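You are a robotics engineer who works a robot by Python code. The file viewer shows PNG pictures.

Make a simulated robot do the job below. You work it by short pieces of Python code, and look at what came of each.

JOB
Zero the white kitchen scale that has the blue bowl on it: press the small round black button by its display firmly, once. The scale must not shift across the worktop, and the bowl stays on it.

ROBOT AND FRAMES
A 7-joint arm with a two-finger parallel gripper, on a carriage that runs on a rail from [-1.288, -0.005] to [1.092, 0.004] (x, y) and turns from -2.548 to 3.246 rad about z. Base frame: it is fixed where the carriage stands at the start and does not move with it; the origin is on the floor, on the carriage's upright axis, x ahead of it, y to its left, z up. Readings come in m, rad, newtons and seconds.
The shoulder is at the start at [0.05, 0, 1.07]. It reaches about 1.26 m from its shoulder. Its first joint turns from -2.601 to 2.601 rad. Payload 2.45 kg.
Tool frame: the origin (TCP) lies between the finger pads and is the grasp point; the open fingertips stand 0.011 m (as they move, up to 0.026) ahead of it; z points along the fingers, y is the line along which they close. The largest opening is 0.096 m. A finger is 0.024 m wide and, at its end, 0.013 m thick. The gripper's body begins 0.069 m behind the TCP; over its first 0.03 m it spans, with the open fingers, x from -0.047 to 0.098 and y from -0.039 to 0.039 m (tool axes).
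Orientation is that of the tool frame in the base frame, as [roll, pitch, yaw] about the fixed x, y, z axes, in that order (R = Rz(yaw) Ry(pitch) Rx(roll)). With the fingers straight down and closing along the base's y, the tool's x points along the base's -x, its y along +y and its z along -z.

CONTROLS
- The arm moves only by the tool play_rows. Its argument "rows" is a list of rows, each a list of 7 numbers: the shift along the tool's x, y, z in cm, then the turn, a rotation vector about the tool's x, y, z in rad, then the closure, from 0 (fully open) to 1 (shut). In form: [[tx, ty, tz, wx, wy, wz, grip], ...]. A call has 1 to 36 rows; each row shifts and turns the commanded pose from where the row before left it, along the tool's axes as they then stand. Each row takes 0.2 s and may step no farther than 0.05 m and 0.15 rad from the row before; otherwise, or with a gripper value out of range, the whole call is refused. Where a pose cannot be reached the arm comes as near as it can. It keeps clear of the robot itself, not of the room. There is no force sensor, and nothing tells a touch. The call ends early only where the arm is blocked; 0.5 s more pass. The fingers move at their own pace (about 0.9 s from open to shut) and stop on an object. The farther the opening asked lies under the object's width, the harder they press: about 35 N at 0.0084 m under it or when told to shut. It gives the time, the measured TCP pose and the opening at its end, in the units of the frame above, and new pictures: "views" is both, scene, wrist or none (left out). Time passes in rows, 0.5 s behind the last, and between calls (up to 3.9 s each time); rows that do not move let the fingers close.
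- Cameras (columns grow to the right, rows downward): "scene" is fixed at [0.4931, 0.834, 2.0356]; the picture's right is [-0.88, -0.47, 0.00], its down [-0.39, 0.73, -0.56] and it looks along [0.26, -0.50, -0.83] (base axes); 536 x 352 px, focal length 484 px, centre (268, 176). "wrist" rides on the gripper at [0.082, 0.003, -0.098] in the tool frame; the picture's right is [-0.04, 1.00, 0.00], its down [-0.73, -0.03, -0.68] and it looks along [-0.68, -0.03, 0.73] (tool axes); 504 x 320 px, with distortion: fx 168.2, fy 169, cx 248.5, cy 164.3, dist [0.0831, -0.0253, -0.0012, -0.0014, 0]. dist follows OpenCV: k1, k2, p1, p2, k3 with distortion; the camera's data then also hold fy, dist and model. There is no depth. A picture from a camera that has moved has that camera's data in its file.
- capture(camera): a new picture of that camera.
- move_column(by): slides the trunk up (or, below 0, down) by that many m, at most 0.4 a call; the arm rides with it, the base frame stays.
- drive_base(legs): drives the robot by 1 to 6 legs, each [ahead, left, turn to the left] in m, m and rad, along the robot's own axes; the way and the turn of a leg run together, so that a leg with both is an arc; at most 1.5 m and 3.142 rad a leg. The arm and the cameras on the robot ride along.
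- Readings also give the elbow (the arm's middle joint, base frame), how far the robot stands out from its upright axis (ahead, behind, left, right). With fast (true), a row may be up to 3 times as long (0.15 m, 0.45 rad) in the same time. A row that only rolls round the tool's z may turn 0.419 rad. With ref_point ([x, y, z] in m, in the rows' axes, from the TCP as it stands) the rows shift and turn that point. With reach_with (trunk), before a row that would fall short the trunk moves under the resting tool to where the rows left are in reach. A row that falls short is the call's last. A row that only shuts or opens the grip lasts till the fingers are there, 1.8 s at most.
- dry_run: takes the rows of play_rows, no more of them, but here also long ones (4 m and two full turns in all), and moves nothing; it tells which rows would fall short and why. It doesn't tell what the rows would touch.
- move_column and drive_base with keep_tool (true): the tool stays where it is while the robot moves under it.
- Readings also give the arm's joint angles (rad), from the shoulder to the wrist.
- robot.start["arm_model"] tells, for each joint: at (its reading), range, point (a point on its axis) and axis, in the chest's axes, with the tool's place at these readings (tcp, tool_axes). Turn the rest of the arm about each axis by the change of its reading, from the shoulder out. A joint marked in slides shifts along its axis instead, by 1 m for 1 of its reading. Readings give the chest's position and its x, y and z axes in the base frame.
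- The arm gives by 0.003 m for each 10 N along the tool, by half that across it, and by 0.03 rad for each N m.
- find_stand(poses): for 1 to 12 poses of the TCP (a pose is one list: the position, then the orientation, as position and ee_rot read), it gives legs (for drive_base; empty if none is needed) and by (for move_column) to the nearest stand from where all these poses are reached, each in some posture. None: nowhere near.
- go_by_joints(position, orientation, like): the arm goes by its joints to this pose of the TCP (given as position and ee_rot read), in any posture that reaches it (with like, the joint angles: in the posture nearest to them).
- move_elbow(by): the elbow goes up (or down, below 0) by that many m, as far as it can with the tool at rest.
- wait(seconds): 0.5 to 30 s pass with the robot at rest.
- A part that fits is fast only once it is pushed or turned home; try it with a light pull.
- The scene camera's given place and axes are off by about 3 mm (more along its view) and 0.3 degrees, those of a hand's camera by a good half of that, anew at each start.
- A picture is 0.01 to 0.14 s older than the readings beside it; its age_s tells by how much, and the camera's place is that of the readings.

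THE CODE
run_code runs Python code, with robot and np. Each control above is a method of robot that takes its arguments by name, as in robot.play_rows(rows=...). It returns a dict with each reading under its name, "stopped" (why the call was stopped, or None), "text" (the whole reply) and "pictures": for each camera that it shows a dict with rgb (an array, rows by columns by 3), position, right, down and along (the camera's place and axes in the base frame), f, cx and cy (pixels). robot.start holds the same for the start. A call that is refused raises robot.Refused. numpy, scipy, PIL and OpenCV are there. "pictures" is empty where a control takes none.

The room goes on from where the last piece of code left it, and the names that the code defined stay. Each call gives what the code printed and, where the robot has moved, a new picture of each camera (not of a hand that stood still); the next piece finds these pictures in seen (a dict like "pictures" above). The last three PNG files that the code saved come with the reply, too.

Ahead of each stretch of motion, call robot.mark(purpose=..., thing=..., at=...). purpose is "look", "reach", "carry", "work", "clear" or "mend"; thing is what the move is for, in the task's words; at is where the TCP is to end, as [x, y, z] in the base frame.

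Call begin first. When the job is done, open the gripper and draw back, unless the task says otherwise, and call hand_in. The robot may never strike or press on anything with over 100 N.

Request:
begin()

```text
The code runs in /workdir/runs/start0.
clock: 0.0
position: [0.9049, -0.125, 1.1733]
ee_rot: [3.141, -0.001, 3.141]
finger_gap: 0.0963
joint angles: [0.145, 1.925, 0.255, 0.206, 0.0, -1.925, -0.145]
elbow: [0.812, -0.1117, 1.3534]
trunk travel left (down, up): [-0.575, 0.135]
robot x, y, heading: [0.0014, -0.0029, 0.004]
stands out: [1.302, 1.499, 0.304, 0.219]
chest position: [-0.0009, -0.0002, 1.0695]
chest axes: [[1.0, 0.0, 0.0], [0.0, 1.0, 0.0], [0.0, 0.0, 1.0]]
at 0 s; pictures: scene, wrist
```

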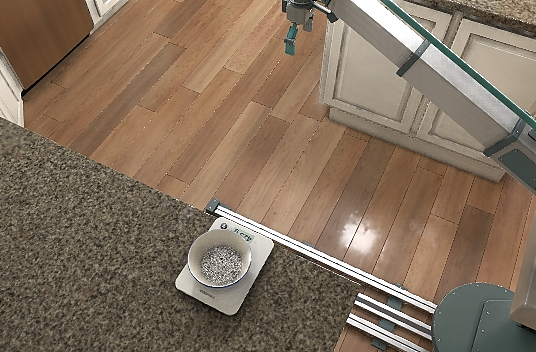

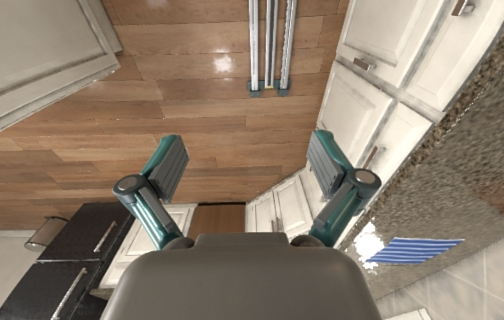

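```python
from PIL import Image
import json
s=robot.start
for k,v in s.items():
    if k not in('pictures',): print(k,':',v)
for c,p in s['pictures'].items():
    print(c,{k:v for k,v in p.items() if k!='rgb'})
im=Image.fromarray(s['pictures']['scene']['rgb'])
im.resize((1608,1056),Image.LANCZOS).save('scene.png')
im.crop((165,195,295,325)).resize((1040,1040),Image.BICUBIC).save('crop.png')
```

```text
stopped : None
text : clock: 0.0
position: [0.9049, -0.125, 1.1733]
ee_rot: [3.141, -0.001, 3.141]
finger_gap: 0.0963
joint angles: [0.145, 1.925, 0.255, 0.206, 0.0, -1.925, -0.145]
elbow: [0.812, -0.1117, 1.3534]
trunk travel left (down, up): [-0.575, 0.135]
robot x, y, heading: [0.0014, -0.0029, 0.004]
stands out: [1.302, 1.499, 0.304, 0.219]
chest position: [-0.0009, -0.0002, 1.0695]
chest axes: [[1.0, 0.0, 0.0], [0.0, 1.0, 0.0], [0.0, 0.0, 1.0]]
clock : 0.0
position : [0.9049, -0.125, 1.1733]
ee_rot : [3.141, -0.001, 3.141]
finger_gap : 0.0963
joint angles : [0.145, 1.925, 0.255, 0.206, 0.0, -1.925, -0.145]
elbow : [0.812, -0.1117, 1.3534]
trunk travel left (down, up) : [-0.575, 0.135]
robot x, y, heading : [0.0014, -0.0029, 0.004]
stands out : [1.302, 1.499, 0.304, 0.219]
chest position : [-0.0009, -0.0002, 1.0695]
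chest axes : [[1.0, 0.0, 0.0], [0.0, 1.0, 0.0], [0.0, 0.0, 1.0]]
arm_model : {'at': [0.14504, 1.9258, 0.25482, 0.20647, -0.00017, -1.92597, -0.14539], 'range': [[-2.56563, 2.56563], [0.66323, 2.40855], [0.0, 0.29671], [0.0, 0.29671], [-2.86234, 2.86234], [-2.00713, 2.00713], [-3.00197, 3.00197]], 'point': [[0.05, 0.0, -0.13], [0.05, 0.0, 0.0], [0.6018, -0.0806, 0.2067], [0.8119, -0.1113, 0.2855], [0.8119, -0.1113, 0.2855], [0.9047, -0.1249, 0.3202], [0.9047, -0.1249, 0.2552]], 'axis': [[0.0, 0.0, -1.0], [-0.1446, -0.9895, 0.0], [0.9278, -0.1355, 0.3476], [0.9278, -0.1355, 0.3476], [0.9278, -0.1355, 0.3476], [-0.1446, -0.9895, 0.0002], [-0.0001, -0.0002, -1.0]], 'slides': [False, False, True, True, False, False, False], 'tcp': [0.9047, -0.1249, 0.1036], 'tool_axes': [[-1.0, -0.0003, 0.0001], [-0.0003, 1.0, -0.0002], [-0.0001, -0.0002, -1.0]]}
scene {'position': array([0.4931, 0.834 , 2.0356]), 'right': array([-0.8845, -0.4665,  0.    ]), 'down': array([-0.3856,  0.7311, -0.5629]), 'along': array([ 0.2626, -0.4979, -0.8265]), 'f': 483.6, 'cx': 268.0, 'cy': 176.0, 'age_s': 0.037}
wrist {'position': array([ 0.8227, -0.1219,  1.272 ]), 'right': array([ 3.980e-02,  9.992e-01, -1.000e-04]), 'down': array([ 0.7347, -0.0293,  0.6778]), 'along': array([ 0.6773, -0.027 , -0.7352]), 'f': 168.2, 'cx': 248.5, 'cy': 164.3, 'fy': 169.0, 'dist': array([ 0.0831, -0.0253, -0.0012, -0.0014,  0.    ]), 'model': 'radial', 'age_s': 0.039}
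at 0 s; pictures: scene.png, crop.png
```

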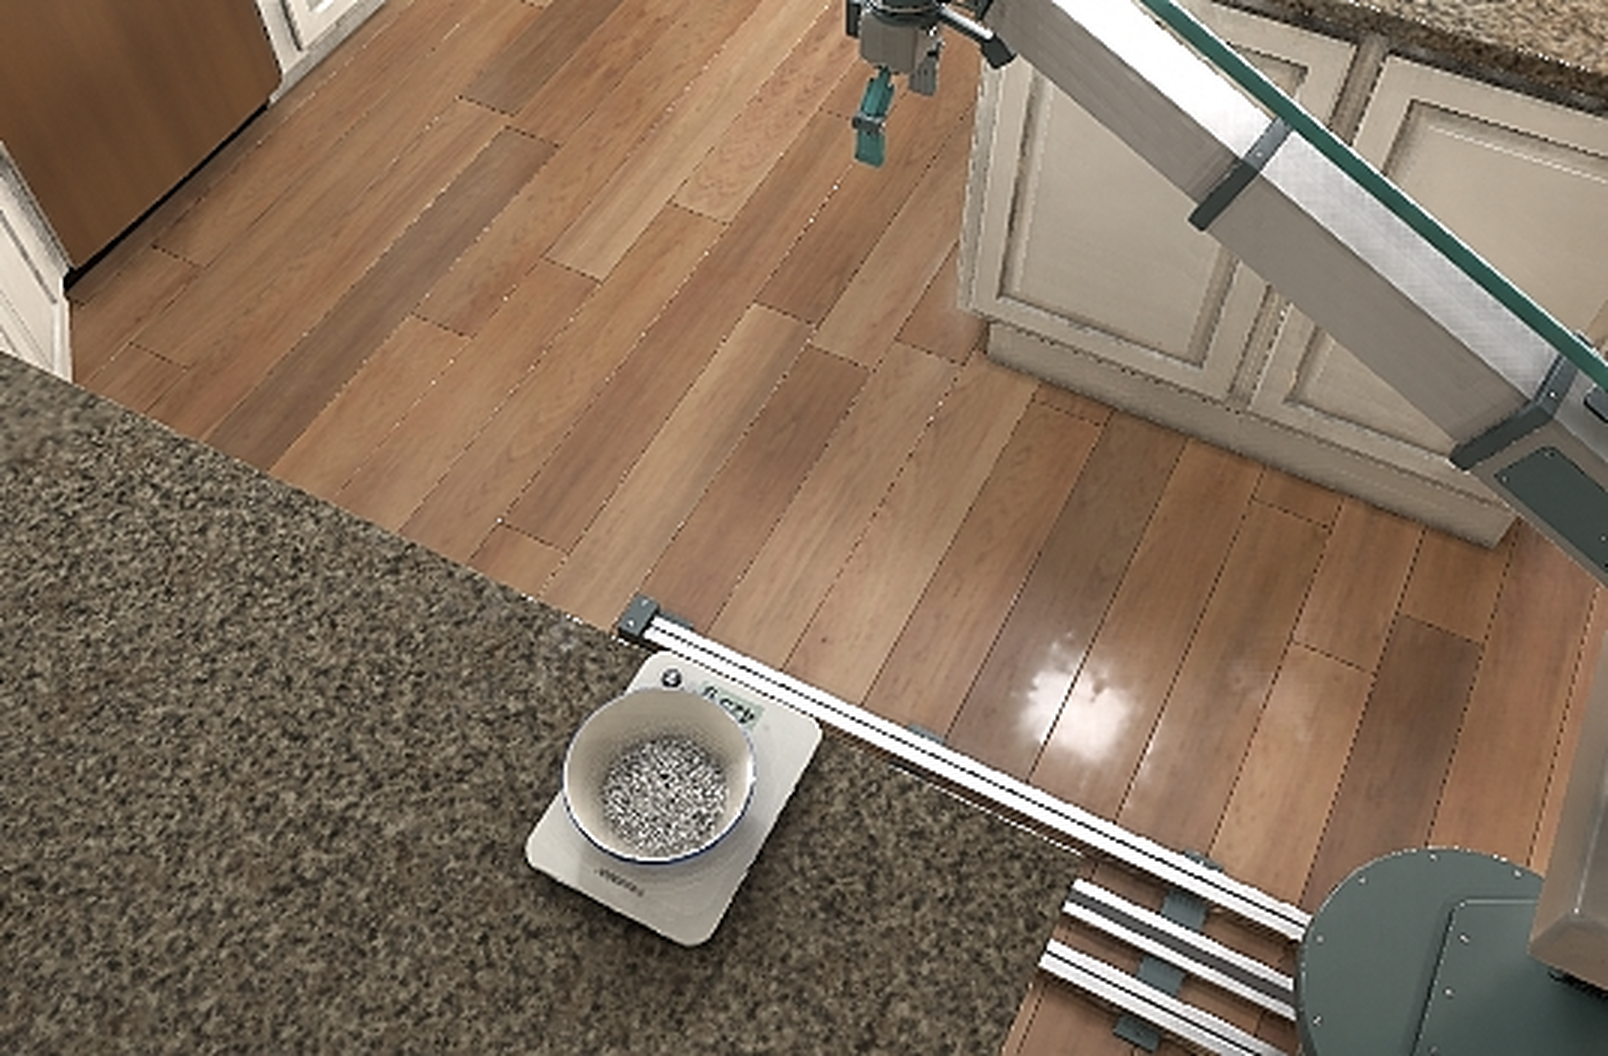

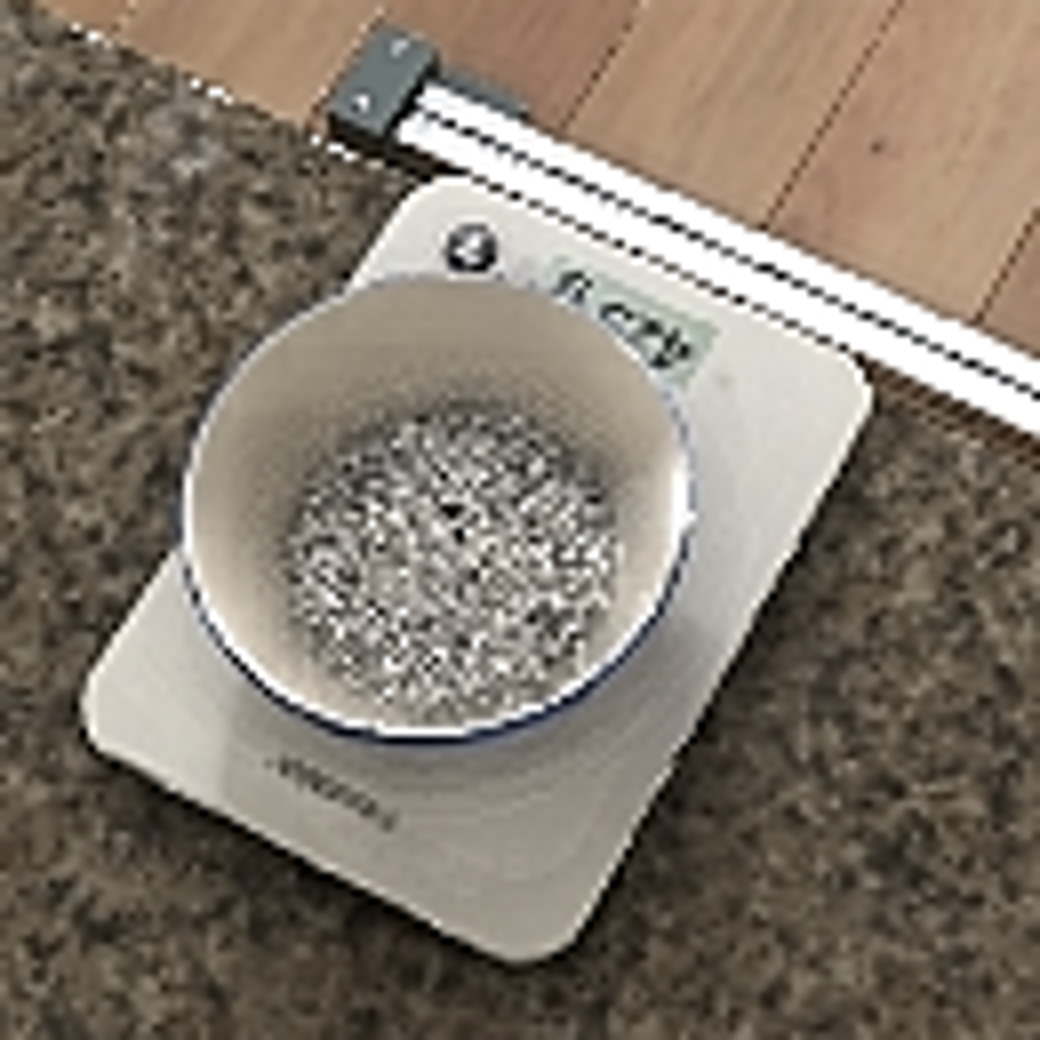

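```python
import cv2
def avg(cam,n=6):
    ps=[robot.capture(camera=cam)['pictures'][cam] for _ in range(n)]
    p=dict(ps[-1]); p['rgb']=np.mean([q['rgb'].astype(float) for q in ps],0).round().astype(np.uint8); return p
S0=avg('scene'); W0=avg('wrist')
def ray(p,u,v):
    if 'dist' in p:
        K=np.array([[p['f'],0,p['cx']],[0,p['fy'],p['cy']],[0,0,1]])
        x,y=cv2.undistortPointsIter(np.array([[[u,v]]],float),K,np.array(p['dist']),None,None,(3,100,1e-9))[0,0]
    else: x,y=(u-p['cx'])/p['f'],(v-p['cy'])/p['f']
    d=x*np.array(p['right'])+y*np.array(p['down'])+np.array(p['along']); return np.array(p['position']),d/np.linalg.norm(d)
def onz(p,u,v,z):
    o,d=ray(p,u,v); return o+d*(z-o[2])/d[2]
def proj(p,X):
    d=np.array(X)-p['position']; x,y,z=d@p['right'],d@p['down'],d@p['along']; x/=z;y/=z
    if 'dist' in p:
        k1,k2,p1,p2,k3=p['dist']; r=x*x+y*y; c=1+k1*r+k2*r*r
        x,y=x*c+2*p1*x*y+p2*(r+2*x*x), y*c+p1*(r+2*y*y)+2*p2*x*y
        return np.array([p['f']*x+p['cx'],p['fy']*y+p['cy']])
    return np.array([p['f']*x+p['cx'],p['f']*y+p['cy']])
def crop(p,box,k,name):
    Image.fromarray(p['rgb']).crop(box).resize(((box[2]-box[0])*k,(box[3]-box[1])*k),Image.BICUBIC).save(name)
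crop(W0,(0,0,504,320),3,'w.png'); crop(S0,(200,205,280,265),14,'crop.png')
for z in (0.85,0.9,0.93,0.96):
    print(z,'btn',onz(S0,223.9,226,z+.025).round(3),'edge',onz(S0,0,118,z).round(3),onz(S0,364,285,z).round(3),'wrist edge',onz(W0,503,68,z).round(3),onz(W0,345,248,z).round(3))
```

```text
0.85 btn [0.891 0.336 0.875] edge [1.741 0.323 0.85 ] [0.493 0.305 0.85 ] wrist edge [0.953 0.426 0.85 ] [1.904 0.406 0.85 ]
0.9 btn [0.874 0.357 0.925] edge [1.689 0.345 0.9  ] [0.493 0.327 0.9  ] wrist edge [0.937 0.361 0.9  ] [1.776 0.344 0.9  ]
0.93 btn [0.864 0.37  0.955] edge [1.657 0.358 0.93 ] [0.493 0.34  0.93 ] wrist edge [0.928 0.322 0.93 ] [1.699 0.306 0.93 ]
0.96 btn [0.853 0.383 0.985] edge [1.625 0.371 0.96 ] [0.493 0.354 0.96 ] wrist edge [0.919 0.283 0.96 ] [1.622 0.269 0.96 ]
at 0 s; pictures: w.png, crop.png
```

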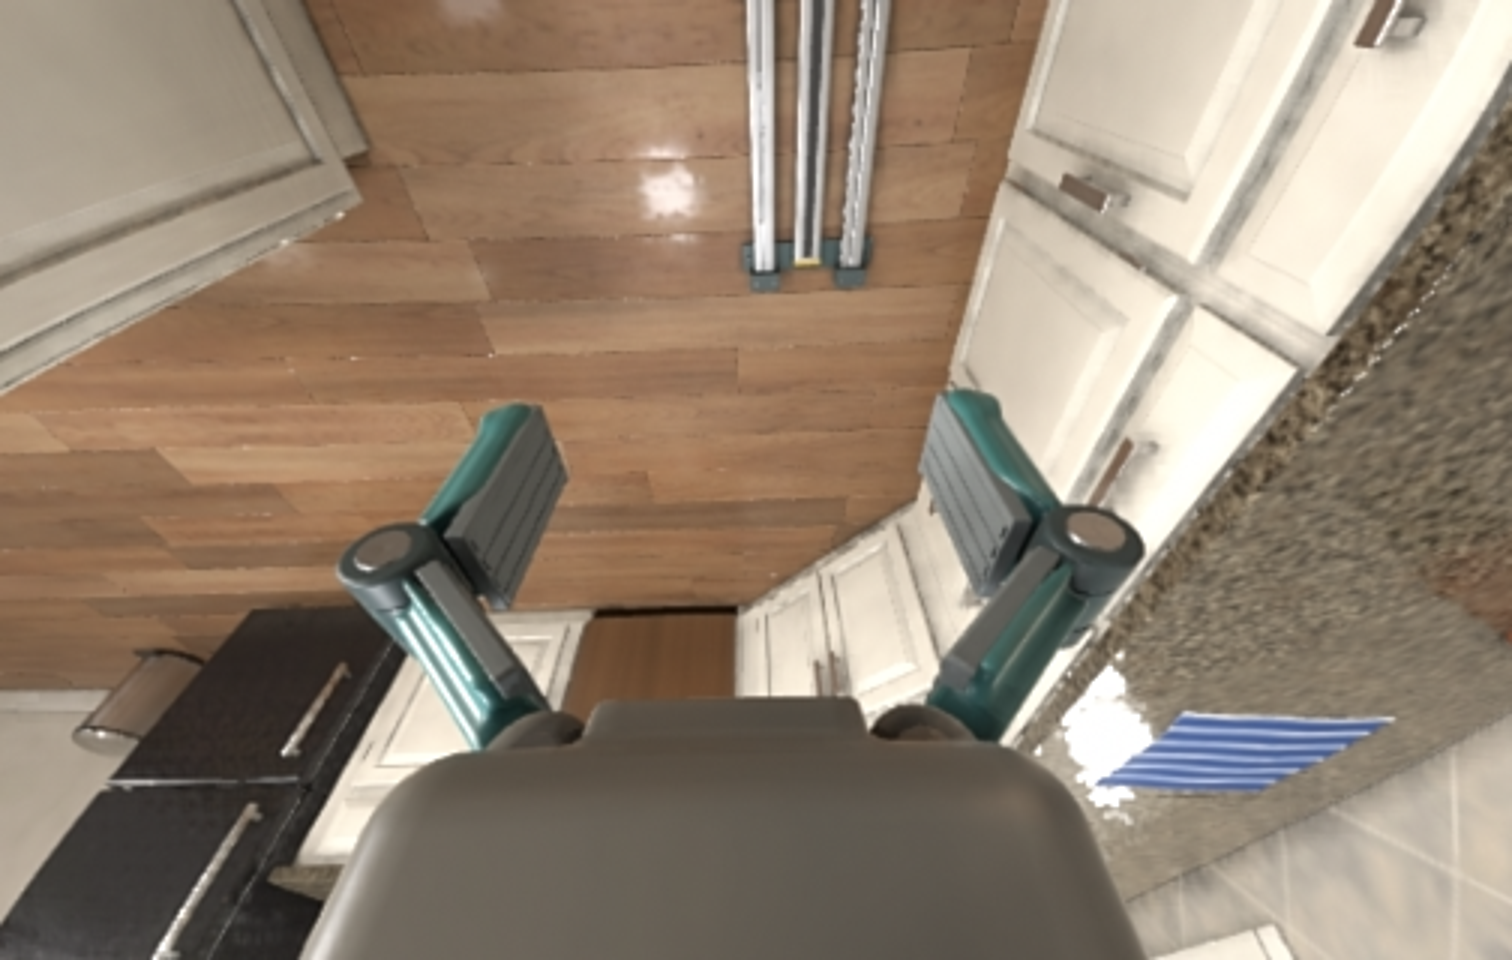

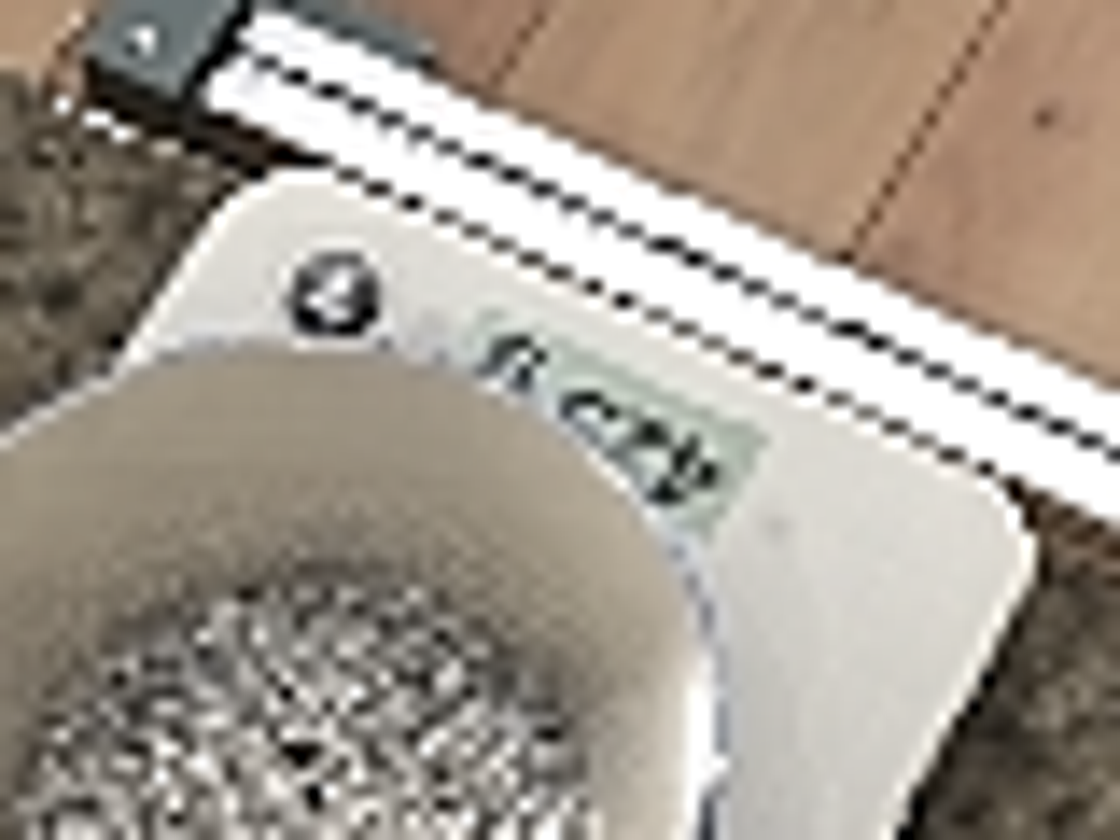

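```python
from scipy.spatial.transform import Rotation as Rot
def c8(x,y): return 165+x/8-0.5,195+y/8-0.5
for z in (0.98,1.0,1.02,1.04):
    P=np.array([onz(S0,*c8(*q),z) for q in [(183,510),(440,272),(693,510),(430,738),(260,335),(620,350),(255,670),(620,660)]])
    A=np.c_[2*P[:,:2],np.ones(len(P))]; b=(P[:,:2]**2).sum(1); c=np.linalg.lstsq(A,b,rcond=None)[0]
    print(z,'rim centre',c[:2].round(3),'r',np.sqrt(c[2]+c[0]**2+c[1]**2).round(3))
print('scale corners',[onz(S0,*c8(*q),0.935).round(3) for q in [(435,160),(890,375),(545,985),(65,725)]])
def pose(r): return np.array(r['position']),Rot.from_euler('xyz',r['ee_rot'])
def rows_for(p0,R0,pts,Rs,grips):
    rows=[];p,R=p0,R0
    for q,Q,g in zip(pts,Rs,grips):
        rows.append([*(R.inv().apply(q-p)*100),*(R.inv()*Q).as_rotvec(),g]);p,R=q,Q
    return [[float(x) for x in r] for r in rows]
Rd=Rot.from_euler('xyz',[np.pi,0,-np.pi/2])
print(Rd.as_matrix().round(2))
p0,R0=pose(robot.start)
H=np.array([0.87,0.352,1.075])
n=16
t=np.arange(1,n+1)/n; sm=0.5*t+0.5*(3*t**2-2*t**3)
c1=np.array([0.88,0.22,1.17])
pts=[(1-a)**2*p0+2*a*(1-a)*(0.5*c1+0.5*np.array([0.885,0.15,1.165]))+a*a*H for a in sm]
rv=(R0.inv()*Rd).as_rotvec()
Rs=[R0*Rot.from_rotvec(rv*a) for a in sm]
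gr=[min(1,a*1.4) for a in t]
rows=rows_for(p0,R0,pts,Rs,gr)
print(np.round(rows,3))
print(robot.dry_run(rows=rows+[[0,0,4,0,0,0,1]]*3)['text'])
```

```text
0.98 rim centre [0.824 0.457] r 0.075
1.0 rim centre [0.817 0.464] r 0.074
1.02 rim centre [0.811 0.471] r 0.072
1.04 rim centre [0.805 0.478] r 0.071
scale corners [array([0.9  , 0.338, 0.935]), array([0.732, 0.338, 0.935]), array([0.731, 0.557, 0.935]), array([0.897, 0.556, 0.935])]
[[ 0. -1. -0.]
 [-1. -0. -0.]
 [ 0.  0. -1.]]
[[ 0.165  2.266  0.056  0.    -0.    -0.058  0.088]
 [ 0.042  2.847  0.106  0.    -0.    -0.074  0.175]
 [-0.195  3.29   0.175  0.    -0.    -0.088  0.262]
 [-0.53   3.581  0.263  0.    -0.    -0.099  0.35 ]
 [-0.932  3.709  0.366  0.    -0.    -0.109  0.438]
 [-1.36   3.673  0.48   0.    -0.    -0.115  0.525]
 [-1.77   3.485  0.598  0.    -0.    -0.12   0.612]
 [-2.12   3.167  0.714  0.    -0.    -0.122  0.7  ]
 [-2.377  2.754  0.819  0.    -0.    -0.122  0.788]
 [-2.519  2.284  0.905  0.    -0.    -0.12   0.875]
 [-2.539  1.8    0.966  0.    -0.    -0.115  0.962]
 [-2.442  1.339  0.993  0.    -0.    -0.109  1.   ]
 [-2.244  0.93   0.982  0.    -0.    -0.099  1.   ]
 [-1.964  0.595  0.926  0.    -0.    -0.088  1.   ]
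 [-1.625  0.34   0.822  0.    -0.    -0.074  1.   ]
 [-1.243  0.166  0.67   0.    -0.    -0.058  1.   ]]
every row is in reach
at 0 s; pictures: scene, wrist
```

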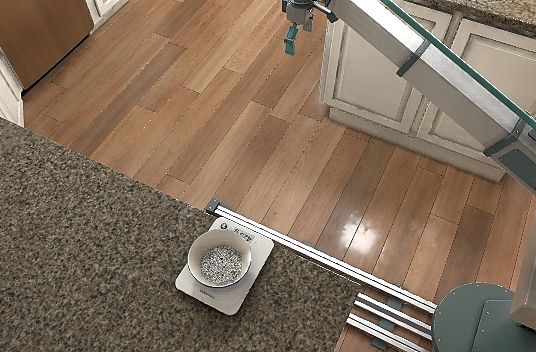

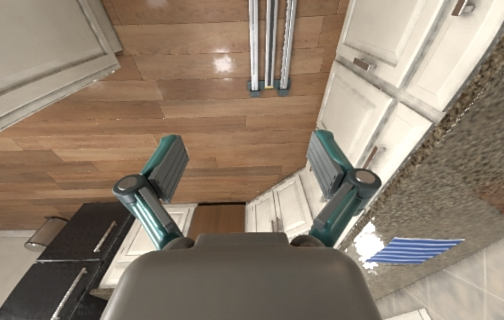

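```python
robot.mark(purpose="reach",thing="the small round black button of the white kitchen scale",at=H.tolist())
r=robot.play_rows(rows=rows,views="none")
print(r['text'])
S1=avg('scene'); W1=avg('wrist')
crop(W1,(0,0,504,320),3,'w.png'); crop(W1,(170,40,330,180),8,'crop.png'); crop(S1,(140,120,340,330),5,'s.png')
print({k:v for k,v in W1.items() if k!='rgb'})
```

```text
clock: 3.8
position: [0.8689, 0.3521, 1.0739]
ee_rot: [-3.138, -0.003, -1.569]
finger_gap: 0.0
joint angles: [-0.407, 1.813, 0.25, 0.208, -0.003, -1.812, -1.166]
elbow: [0.7769, 0.315, 1.2689]
joints allow a turn about the tool's z of: [4.014, -1.745]
trunk travel left (down, up): [-0.575, 0.135]
robot x, y, heading: [0.0014, -0.0029, 0.004]
stands out: [1.302, 1.499, 0.401, 0.219]
chest position: [-0.001, -0.0002, 1.0695]
chest axes: [[1.0, 0.0, 0.0001], [0.0, 1.0, 0.0], [-0.0001, 0.0, 1.0]]
{'position': array([0.8645, 0.2699, 1.1733]), 'right': array([-0.9993,  0.0375, -0.0042]), 'down': array([0.0247, 0.735 , 0.6776]), 'along': array([ 0.0285,  0.6771, -0.7353]), 'f': 168.2, 'cx': 248.5, 'cy': 164.3, 'fy': 169.0, 'dist': array([ 0.0831, -0.0253, -0.0012, -0.0014,  0.    ]), 'model': 'radial', 'age_s': 0.026}
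at 4 s; pictures: scene, wrist, w.png, crop.png, s.png
```

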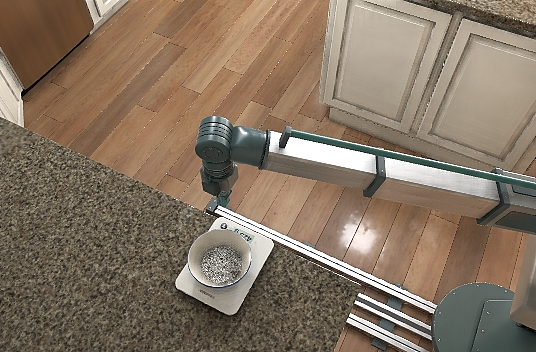

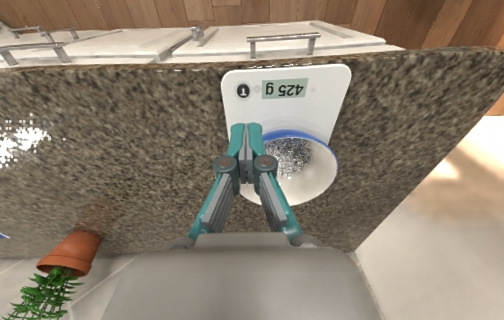

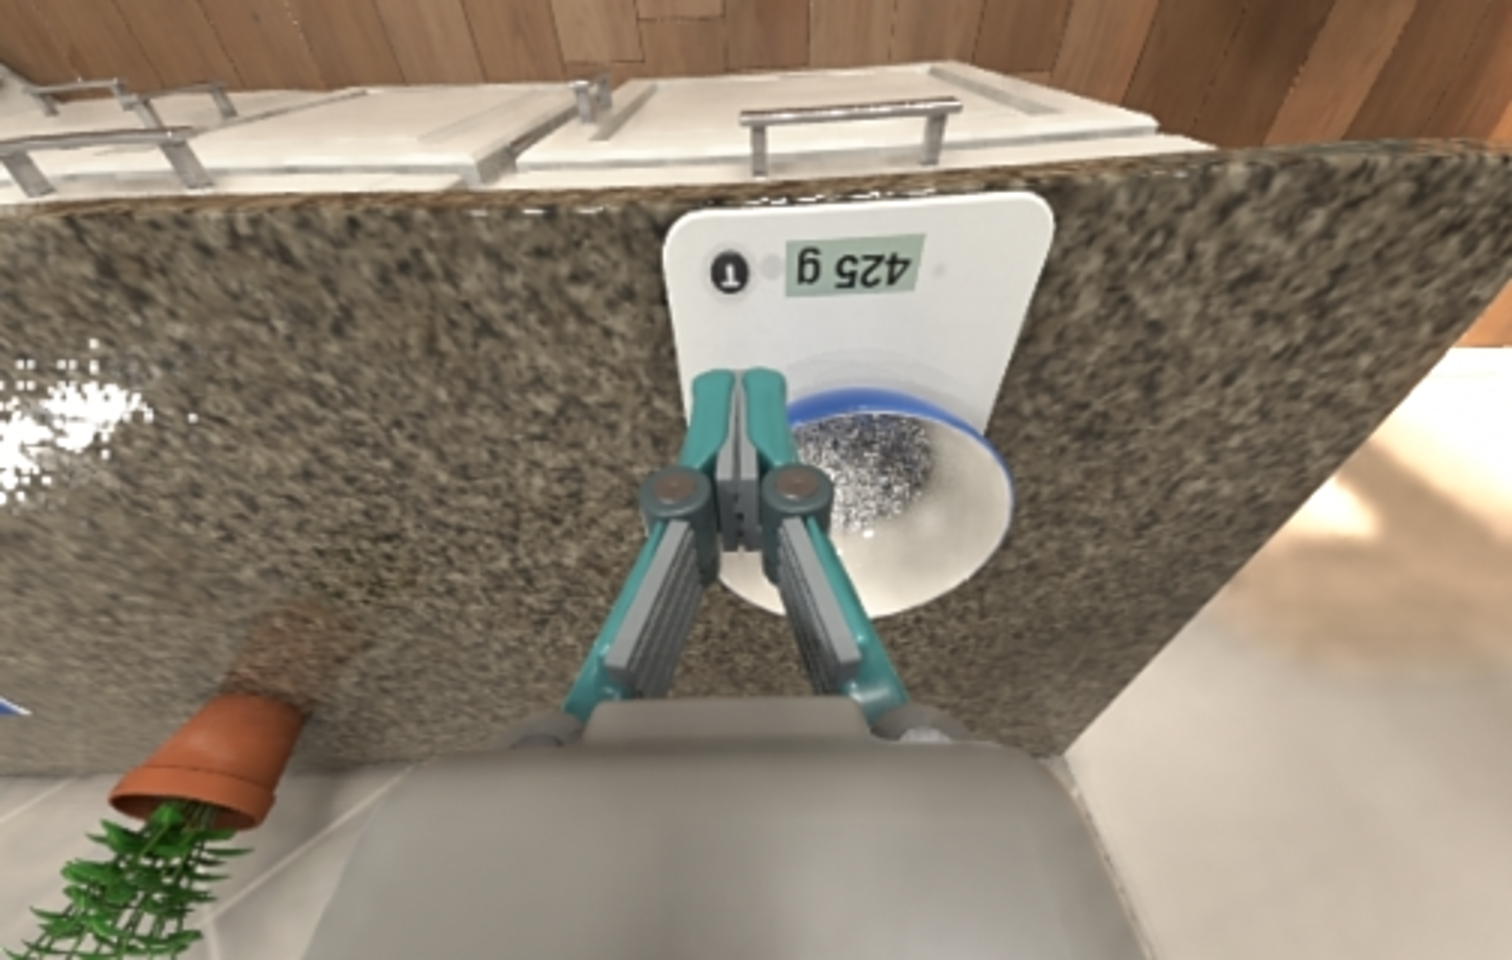

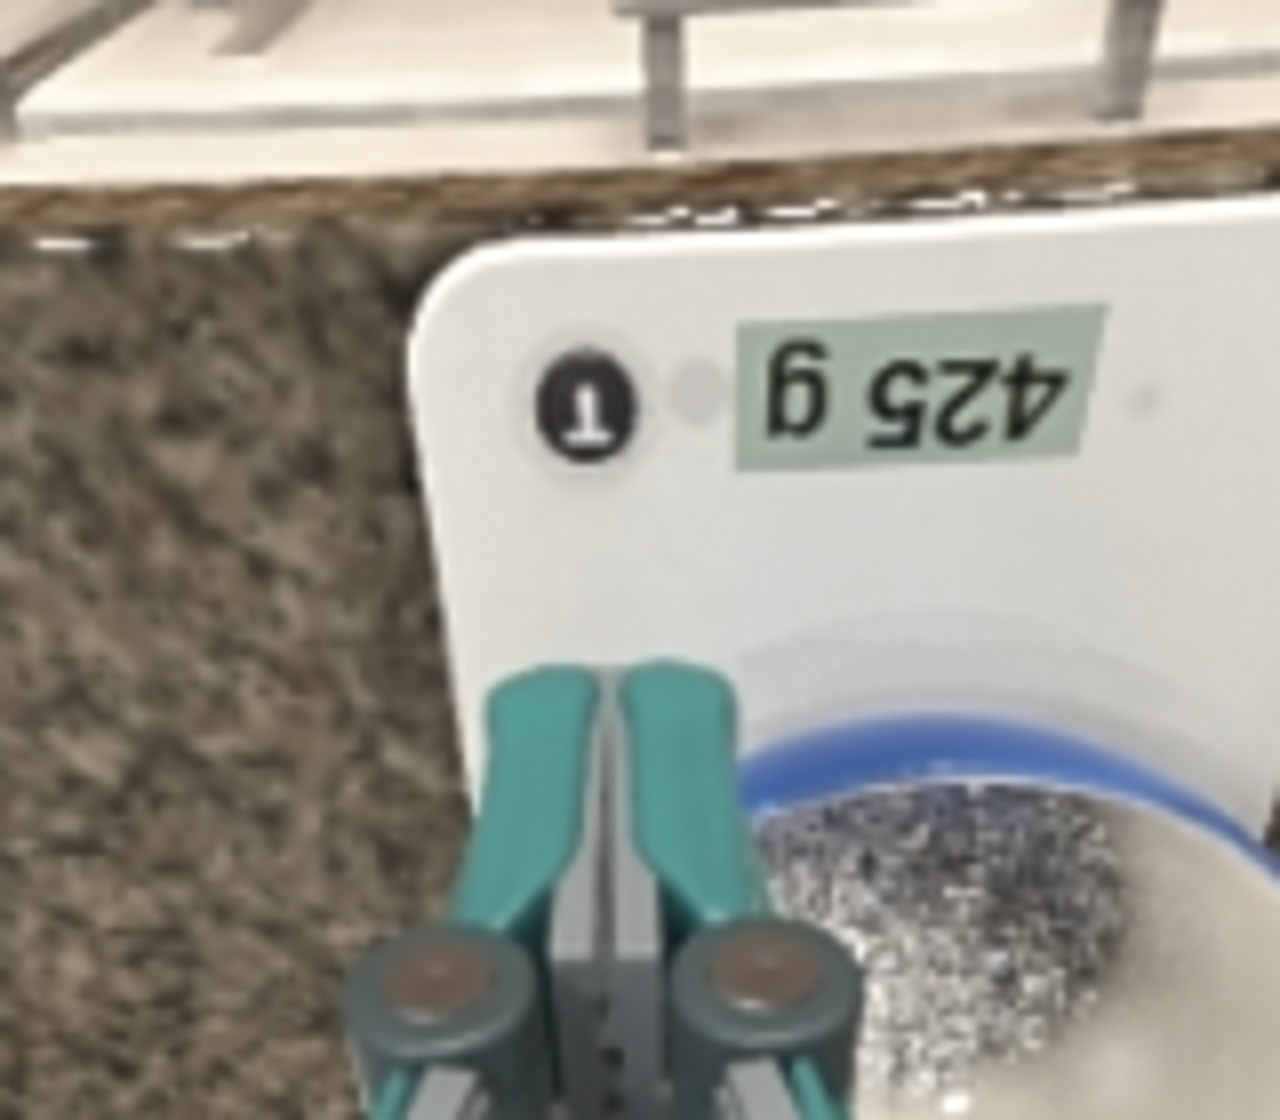

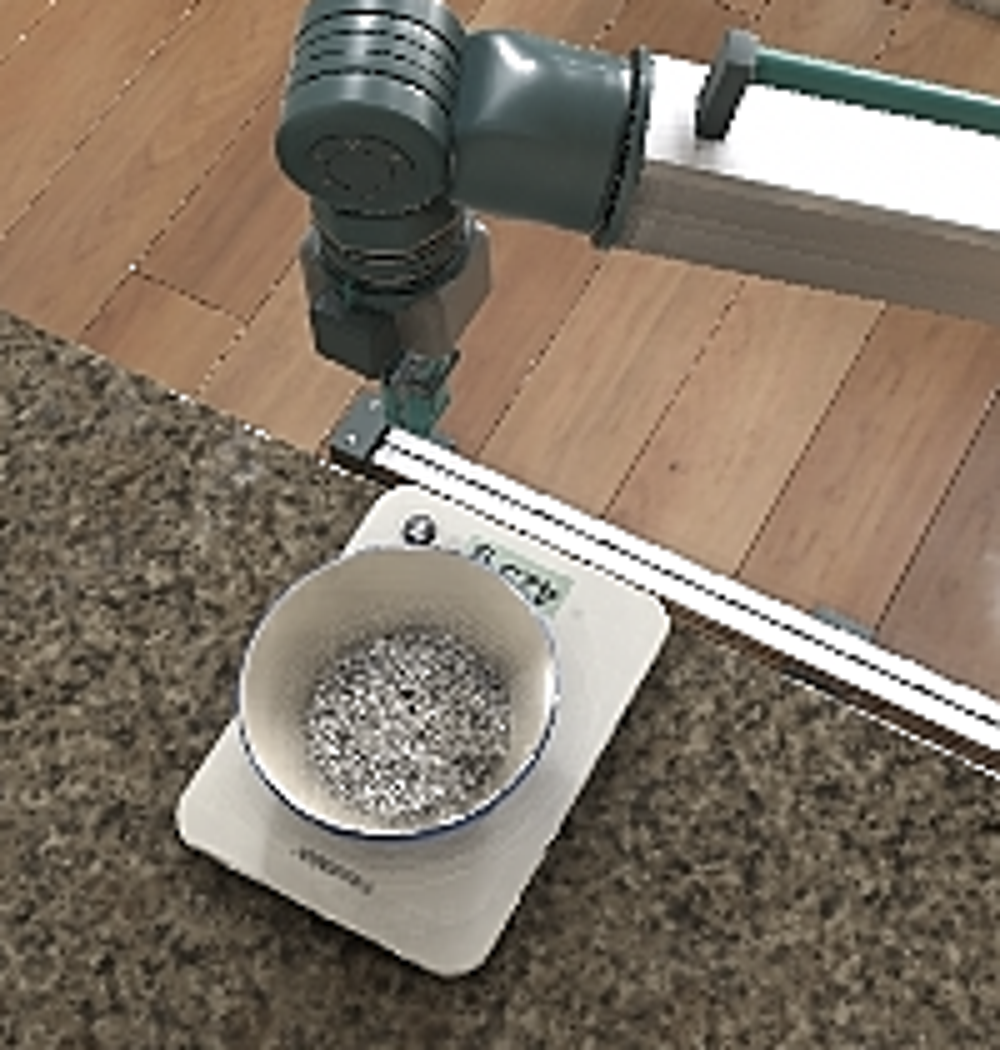

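```python
def tri(obs):
    A=np.zeros((3,3));b=np.zeros(3);rs=[]
    for p,u,v in obs:
        o,d=ray(p,u,v);M=np.eye(3)-np.outer(d,d);A+=M;b+=M@o;rs.append((o,M))
    X=np.linalg.solve(A,b);return X.round(4),[round(float(np.linalg.norm(M@(X-o))),4) for o,M in rs]
for off in (0.5,0):
    w=lambda x,y:(W1,170+x/8-off,40+y/8-off)
    s=lambda x,y:(S0,200+x/14-off,205+y/14-off)
    print('off',off)
    print('btn',tri([w(587,408),s(334,295)]))
    print('disp front corner',tri([w(1108,304),s(768,432)]))
    print('disp front corner2',tri([w(737,324),s(482,312)]))
    print('disp back corner',tri([w(1079,454),s(712,535)]))
    print('dot',tri([w(1143,400),s(778,527)]))
for z in (0.98,0.99,1.0,1.01,1.02):
    P=np.array([onz(W1,x/3-.5,y/3-.5,z) for x,y in [(800,420),(870,410),(950,425),(1012,500),(975,575),(900,612),(740,597)]])
    A=np.c_[2*P[:,:2],np.ones(len(P))]; b=(P[:,:2]**2).sum(1); c=np.linalg.lstsq(A,b,rcond=None)[0]
    print(z,'rim centre',c[:2].round(3),'r',np.sqrt(c[2]+c[0]**2+c[1]**2).round(3))
p1,R1=pose(r)
for zz in (0.011,0.02,0.026):
    print(zz,[proj(W1,p1+R1.apply([xx,0,zz])).round(1) for xx in(0.012,0.008,0)], proj(S1,p1+R1.apply([0,0,zz])).round(1))
print('tip seen',170+608/8-.5,40+662/8-.5)
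crop(S1,(200,180,250,235),18,'s.png')
```

```text
off 0.5
btn (array([0.8763, 0.3569, 0.9248]), [0.0004, 0.0004])
disp front corner (array([0.7899, 0.3444, 0.9268]), [0.0008, 0.0008])
disp front corner2 (array([0.8505, 0.3456, 0.9219]), [0.0003, 0.0003])
disp back corner (array([0.7893, 0.368 , 0.927 ]), [0.0001, 0.0001])
dot (array([0.7798, 0.3601, 0.9254]), [0.0004, 0.0004])
off 0
btn (array([0.8752, 0.3575, 0.9244]), [0.001, 0.001])
disp front corner (array([0.7886, 0.345 , 0.9261]), [0.0004, 0.0004])
disp front corner2 (array([0.8493, 0.3462, 0.9212]), [0.0002, 0.0002])
disp back corner (array([0.788 , 0.3687, 0.9266]), [0.0003, 0.0003])
dot (array([0.7784, 0.3608, 0.9248]), [0.0, 0.0])
0.98 rim centre [0.816 0.482] r 0.084
0.99 rim centre [0.818 0.471] r 0.08
1.0 rim centre [0.821 0.46 ] r 0.075
1.01 rim centre [0.823 0.449] r 0.071
1.02 rim centre [0.826 0.438] r 0.067
0.011 [array([246.7, 133.9]), array([246.9, 138.3]), array([247.4, 146.6])] [222.5 197.3]
0.02 [array([246.8, 127.7]), array([247., 132.]), array([247.5, 140.2])] [222.7 199.3]
0.026 [array([246.8, 123.8]), array([247.1, 128.1]), array([247.5, 136.2])] [222.9 200.6]
tip seen 245.5 122.25
at 4 s; pictures: s.png
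```

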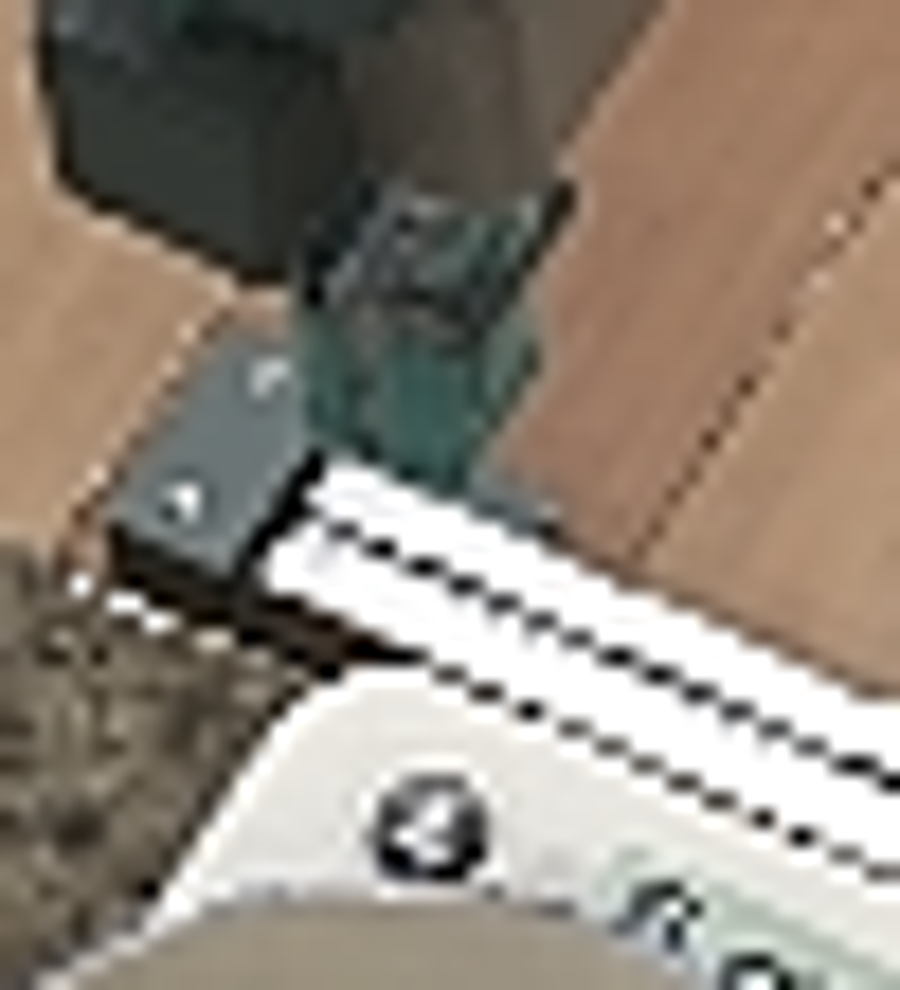

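```python
G=np.array([0.8757,0.3572,0.972])
fr=np.array([0.15,0.38,0.62,0.82,0.94,1.0])
pts=[np.r_[p1[:2]+(G[:2]-p1[:2])*min(1,a*1.5),p1[2]+(G[2]-p1[2])*a] for a in fr]
rv=(R1.inv()*Rd).as_rotvec()
rows=rows_for(p1,R1,pts,[R1*Rot.from_rotvec(rv*a) for a in fr],[1]*6)
robot.mark(purpose="reach",thing="the small round black button of the white kitchen scale",at=G.tolist())
r2=robot.play_rows(rows=rows,views="none")
print(r2['text'])
S2=avg('scene'); W2=avg('wrist')
crop(W2,(0,0,504,320),3,'w.png'); crop(W2,(200,70,320,170),10,'crop.png'); crop(S2,(200,190,250,245),18,'s.png')
```

```text
clock: 5.4
position: [0.8752, 0.3567, 0.9738]
ee_rot: [-3.138, -0.001, -1.569]
finger_gap: 0.0
joint angles: [-0.408, 1.703, 0.244, 0.202, -0.002, -1.7, -1.164]
elbow: [0.7854, 0.317, 1.1787]
joints allow a turn about the tool's z of: [4.014, -1.745]
trunk travel left (down, up): [-0.575, 0.135]
robot x, y, heading: [0.0014, -0.0029, 0.004]
stands out: [1.302, 1.499, 0.406, 0.219]
chest position: [-0.0009, -0.0002, 1.0695]
chest axes: [[1.0, 0.0, 0.0], [0.0, 1.0, 0.0], [0.0, 0.0, 1.0]]
at 5 s; pictures: scene, wrist, w.png, crop.png, s.png
```

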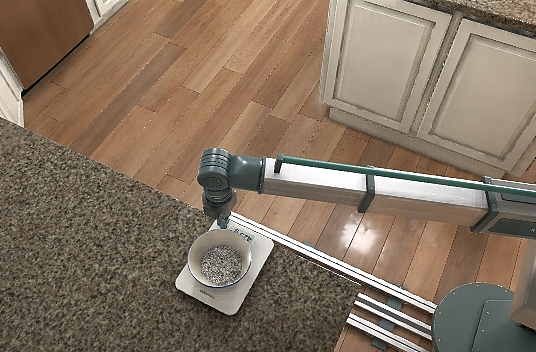

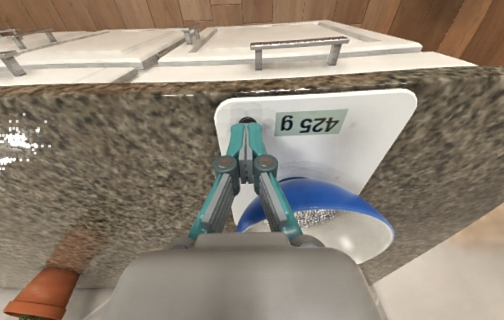

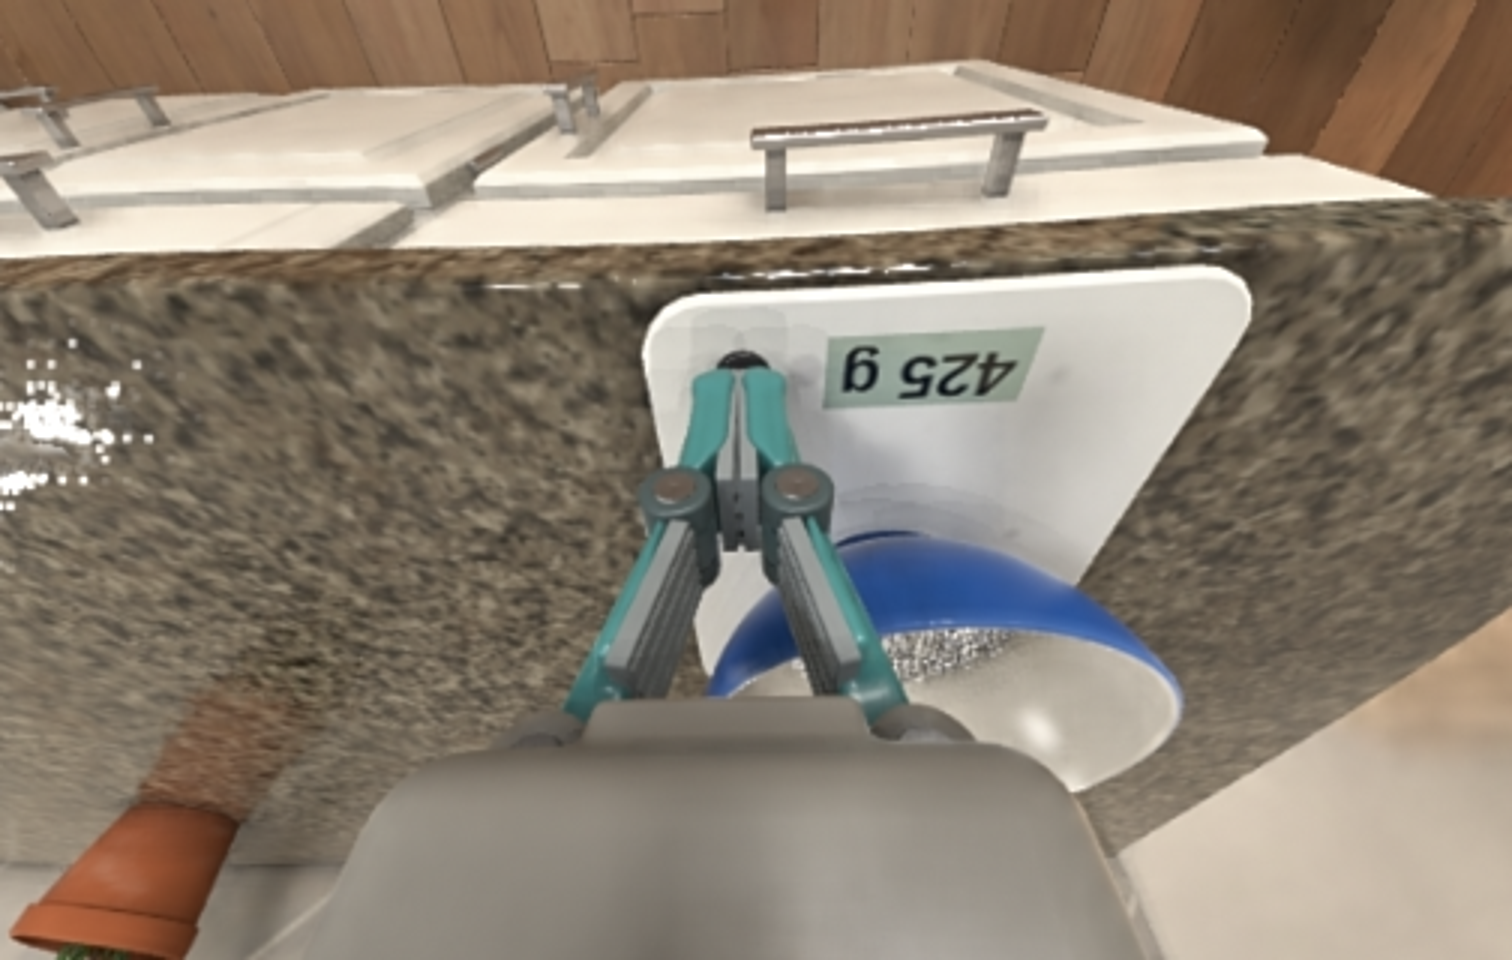

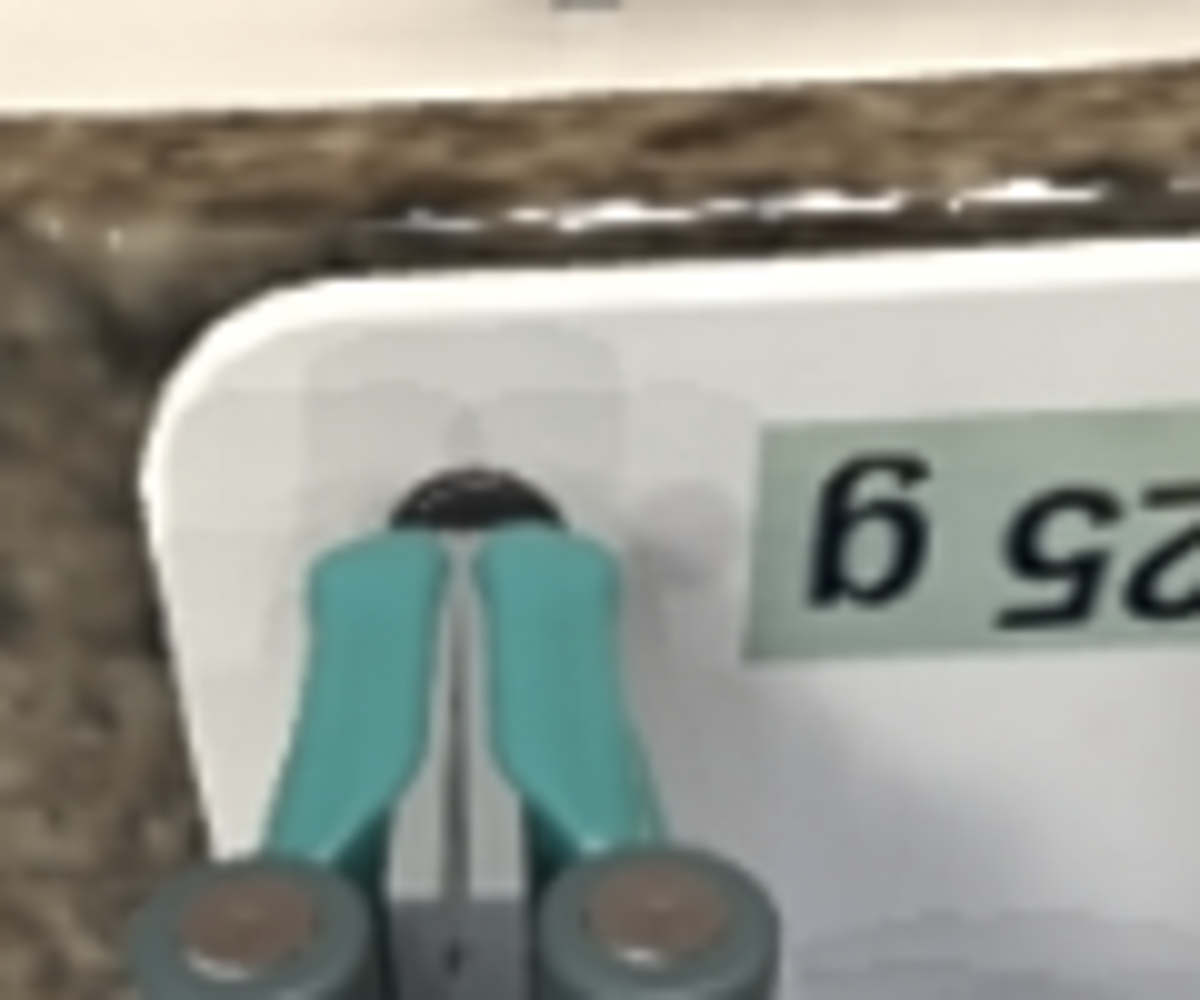

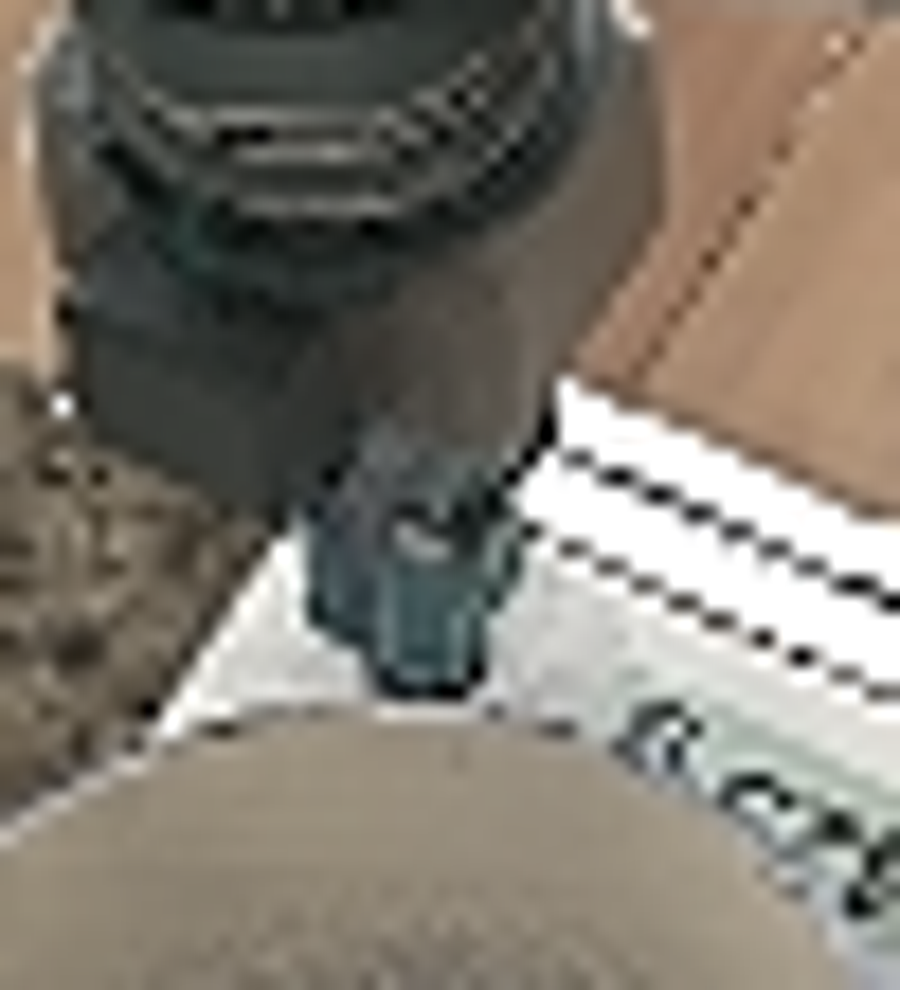

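```python
w1=lambda x,y:(W1,170+x/8-.5,40+y/8-.5)
w2=lambda x,y:(W2,200+x/10-.5,70+y/10-.5)
w2b=lambda x,y:(W2,x/3-.5,y/3-.5)
print(tri([w1(737,324),w2(762,428)]),tri([w1(736,472),w2(745,661)]),tri([w1(1108,304),w2b(1045,327)]),tri([w1(1079,454),w2b(1019,401)]))
print('btn front',tri([w1(587,346),w2(478,466)]))
def ortho(p,z,xs,ys):
    X,Y=np.meshgrid(xs,ys); P=np.stack([X,Y,np.full_like(X,z)],-1)-p['position']
    x,y,zz=P@p['right'],P@p['down'],P@p['along'];x/=zz;y/=zz
    k1,k2,q1,q2,k3=p.get('dist',np.zeros(5)); rr=x*x+y*y;c=1+k1*rr+k2*rr*rr
    x,y=x*c+2*q1*x*y+q2*(rr+2*x*x), y*c+q1*(rr+2*y*y)+2*q2*x*y
    return cv2.remap(p['rgb'],(p['f']*x+p['cx']).astype('f4'),(p.get('fy',p['f'])*y+p['cy']).astype('f4'),cv2.INTER_CUBIC)
xs=np.arange(0.78,0.856,0.0002);ys=np.arange(0.34,0.375,0.0002)
for z in np.arange(0.914,0.936,0.002):
    a=ortho(W1,z,xs,ys).mean(2).astype('f4');b=ortho(W2,z,xs,ys).mean(2).astype('f4')
    Wm=np.eye(2,3,dtype='f4'); cc,Wm=cv2.findTransformECC(a,b,Wm,cv2.MOTION_AFFINE,(3,200,1e-7),None,5)
    ctr=np.array([a.shape[1]/2,a.shape[0]/2,1])
    print(round(z,3),round(np.corrcoef(a.ravel(),b.ravel())[0,1],3),'shift mm',((Wm@ctr-ctr[:2])*.2).round(2),'scale',Wm[0,0].round(4))
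xs=np.arange(0.72,0.92,0.0002);ys=np.arange(0.40,0.32,-0.0002)
Image.fromarray(np.vstack([ortho(p,0.924,xs,ys) for p in (W1,W2,S0)])).save('o.png')
for z in (0.922,0.925,0.928): print(z,onz(*w1(587,410),z).round(4),onz(*w2(478,478),z).round(4))
```

```text
(array([0.8512, 0.3406, 0.9382]), [0.0001, 0.0001]) (array([0.8509, 0.3642, 0.9371]), [0.0001, 0.0001]) (array([0.7924, 0.3409, 0.937 ]), [0.0001, 0.0001]) (array([0.7929, 0.363 , 0.9393]), [0.0, 0.0])
btn front (array([0.8754, 0.3427, 0.939 ]), [0.0, 0.0])
0.914 0.425 shift mm [-4.33  5.26] scale 1.0666
0.916 0.396 shift mm [-4.    4.88] scale 1.0616
0.918 0.394 shift mm [-3.66  4.48] scale 1.0567
0.92 0.399 shift mm [-3.31  4.08] scale 1.0514
0.922 0.416 shift mm [-2.95  3.67] scale 1.0456
0.924 0.448 shift mm [-2.59  3.25] scale 1.0397
0.926 0.491 shift mm [-2.22  2.81] scale 1.0334
0.928 0.548 shift mm [-1.85  2.36] scale 1.0272
0.93 0.626 shift mm [-1.49  1.91] scale 1.0208
0.932 0.724 shift mm [-1.12  1.44] scale 1.0144
0.934 0.829 shift mm [-0.75  0.96] scale 1.008
0.936 0.913 shift mm [-0.38  0.47] scale 1.0014
0.922 [0.8769 0.3584 0.922 ] [0.8759 0.3525 0.922 ]
0.925 [0.8767 0.3573 0.925 ] [0.8758 0.351  0.925 ]
0.928 [0.8766 0.3563 0.928 ] [0.8757 0.3494 0.928 ]
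at 5 s; pictures: o.png
```

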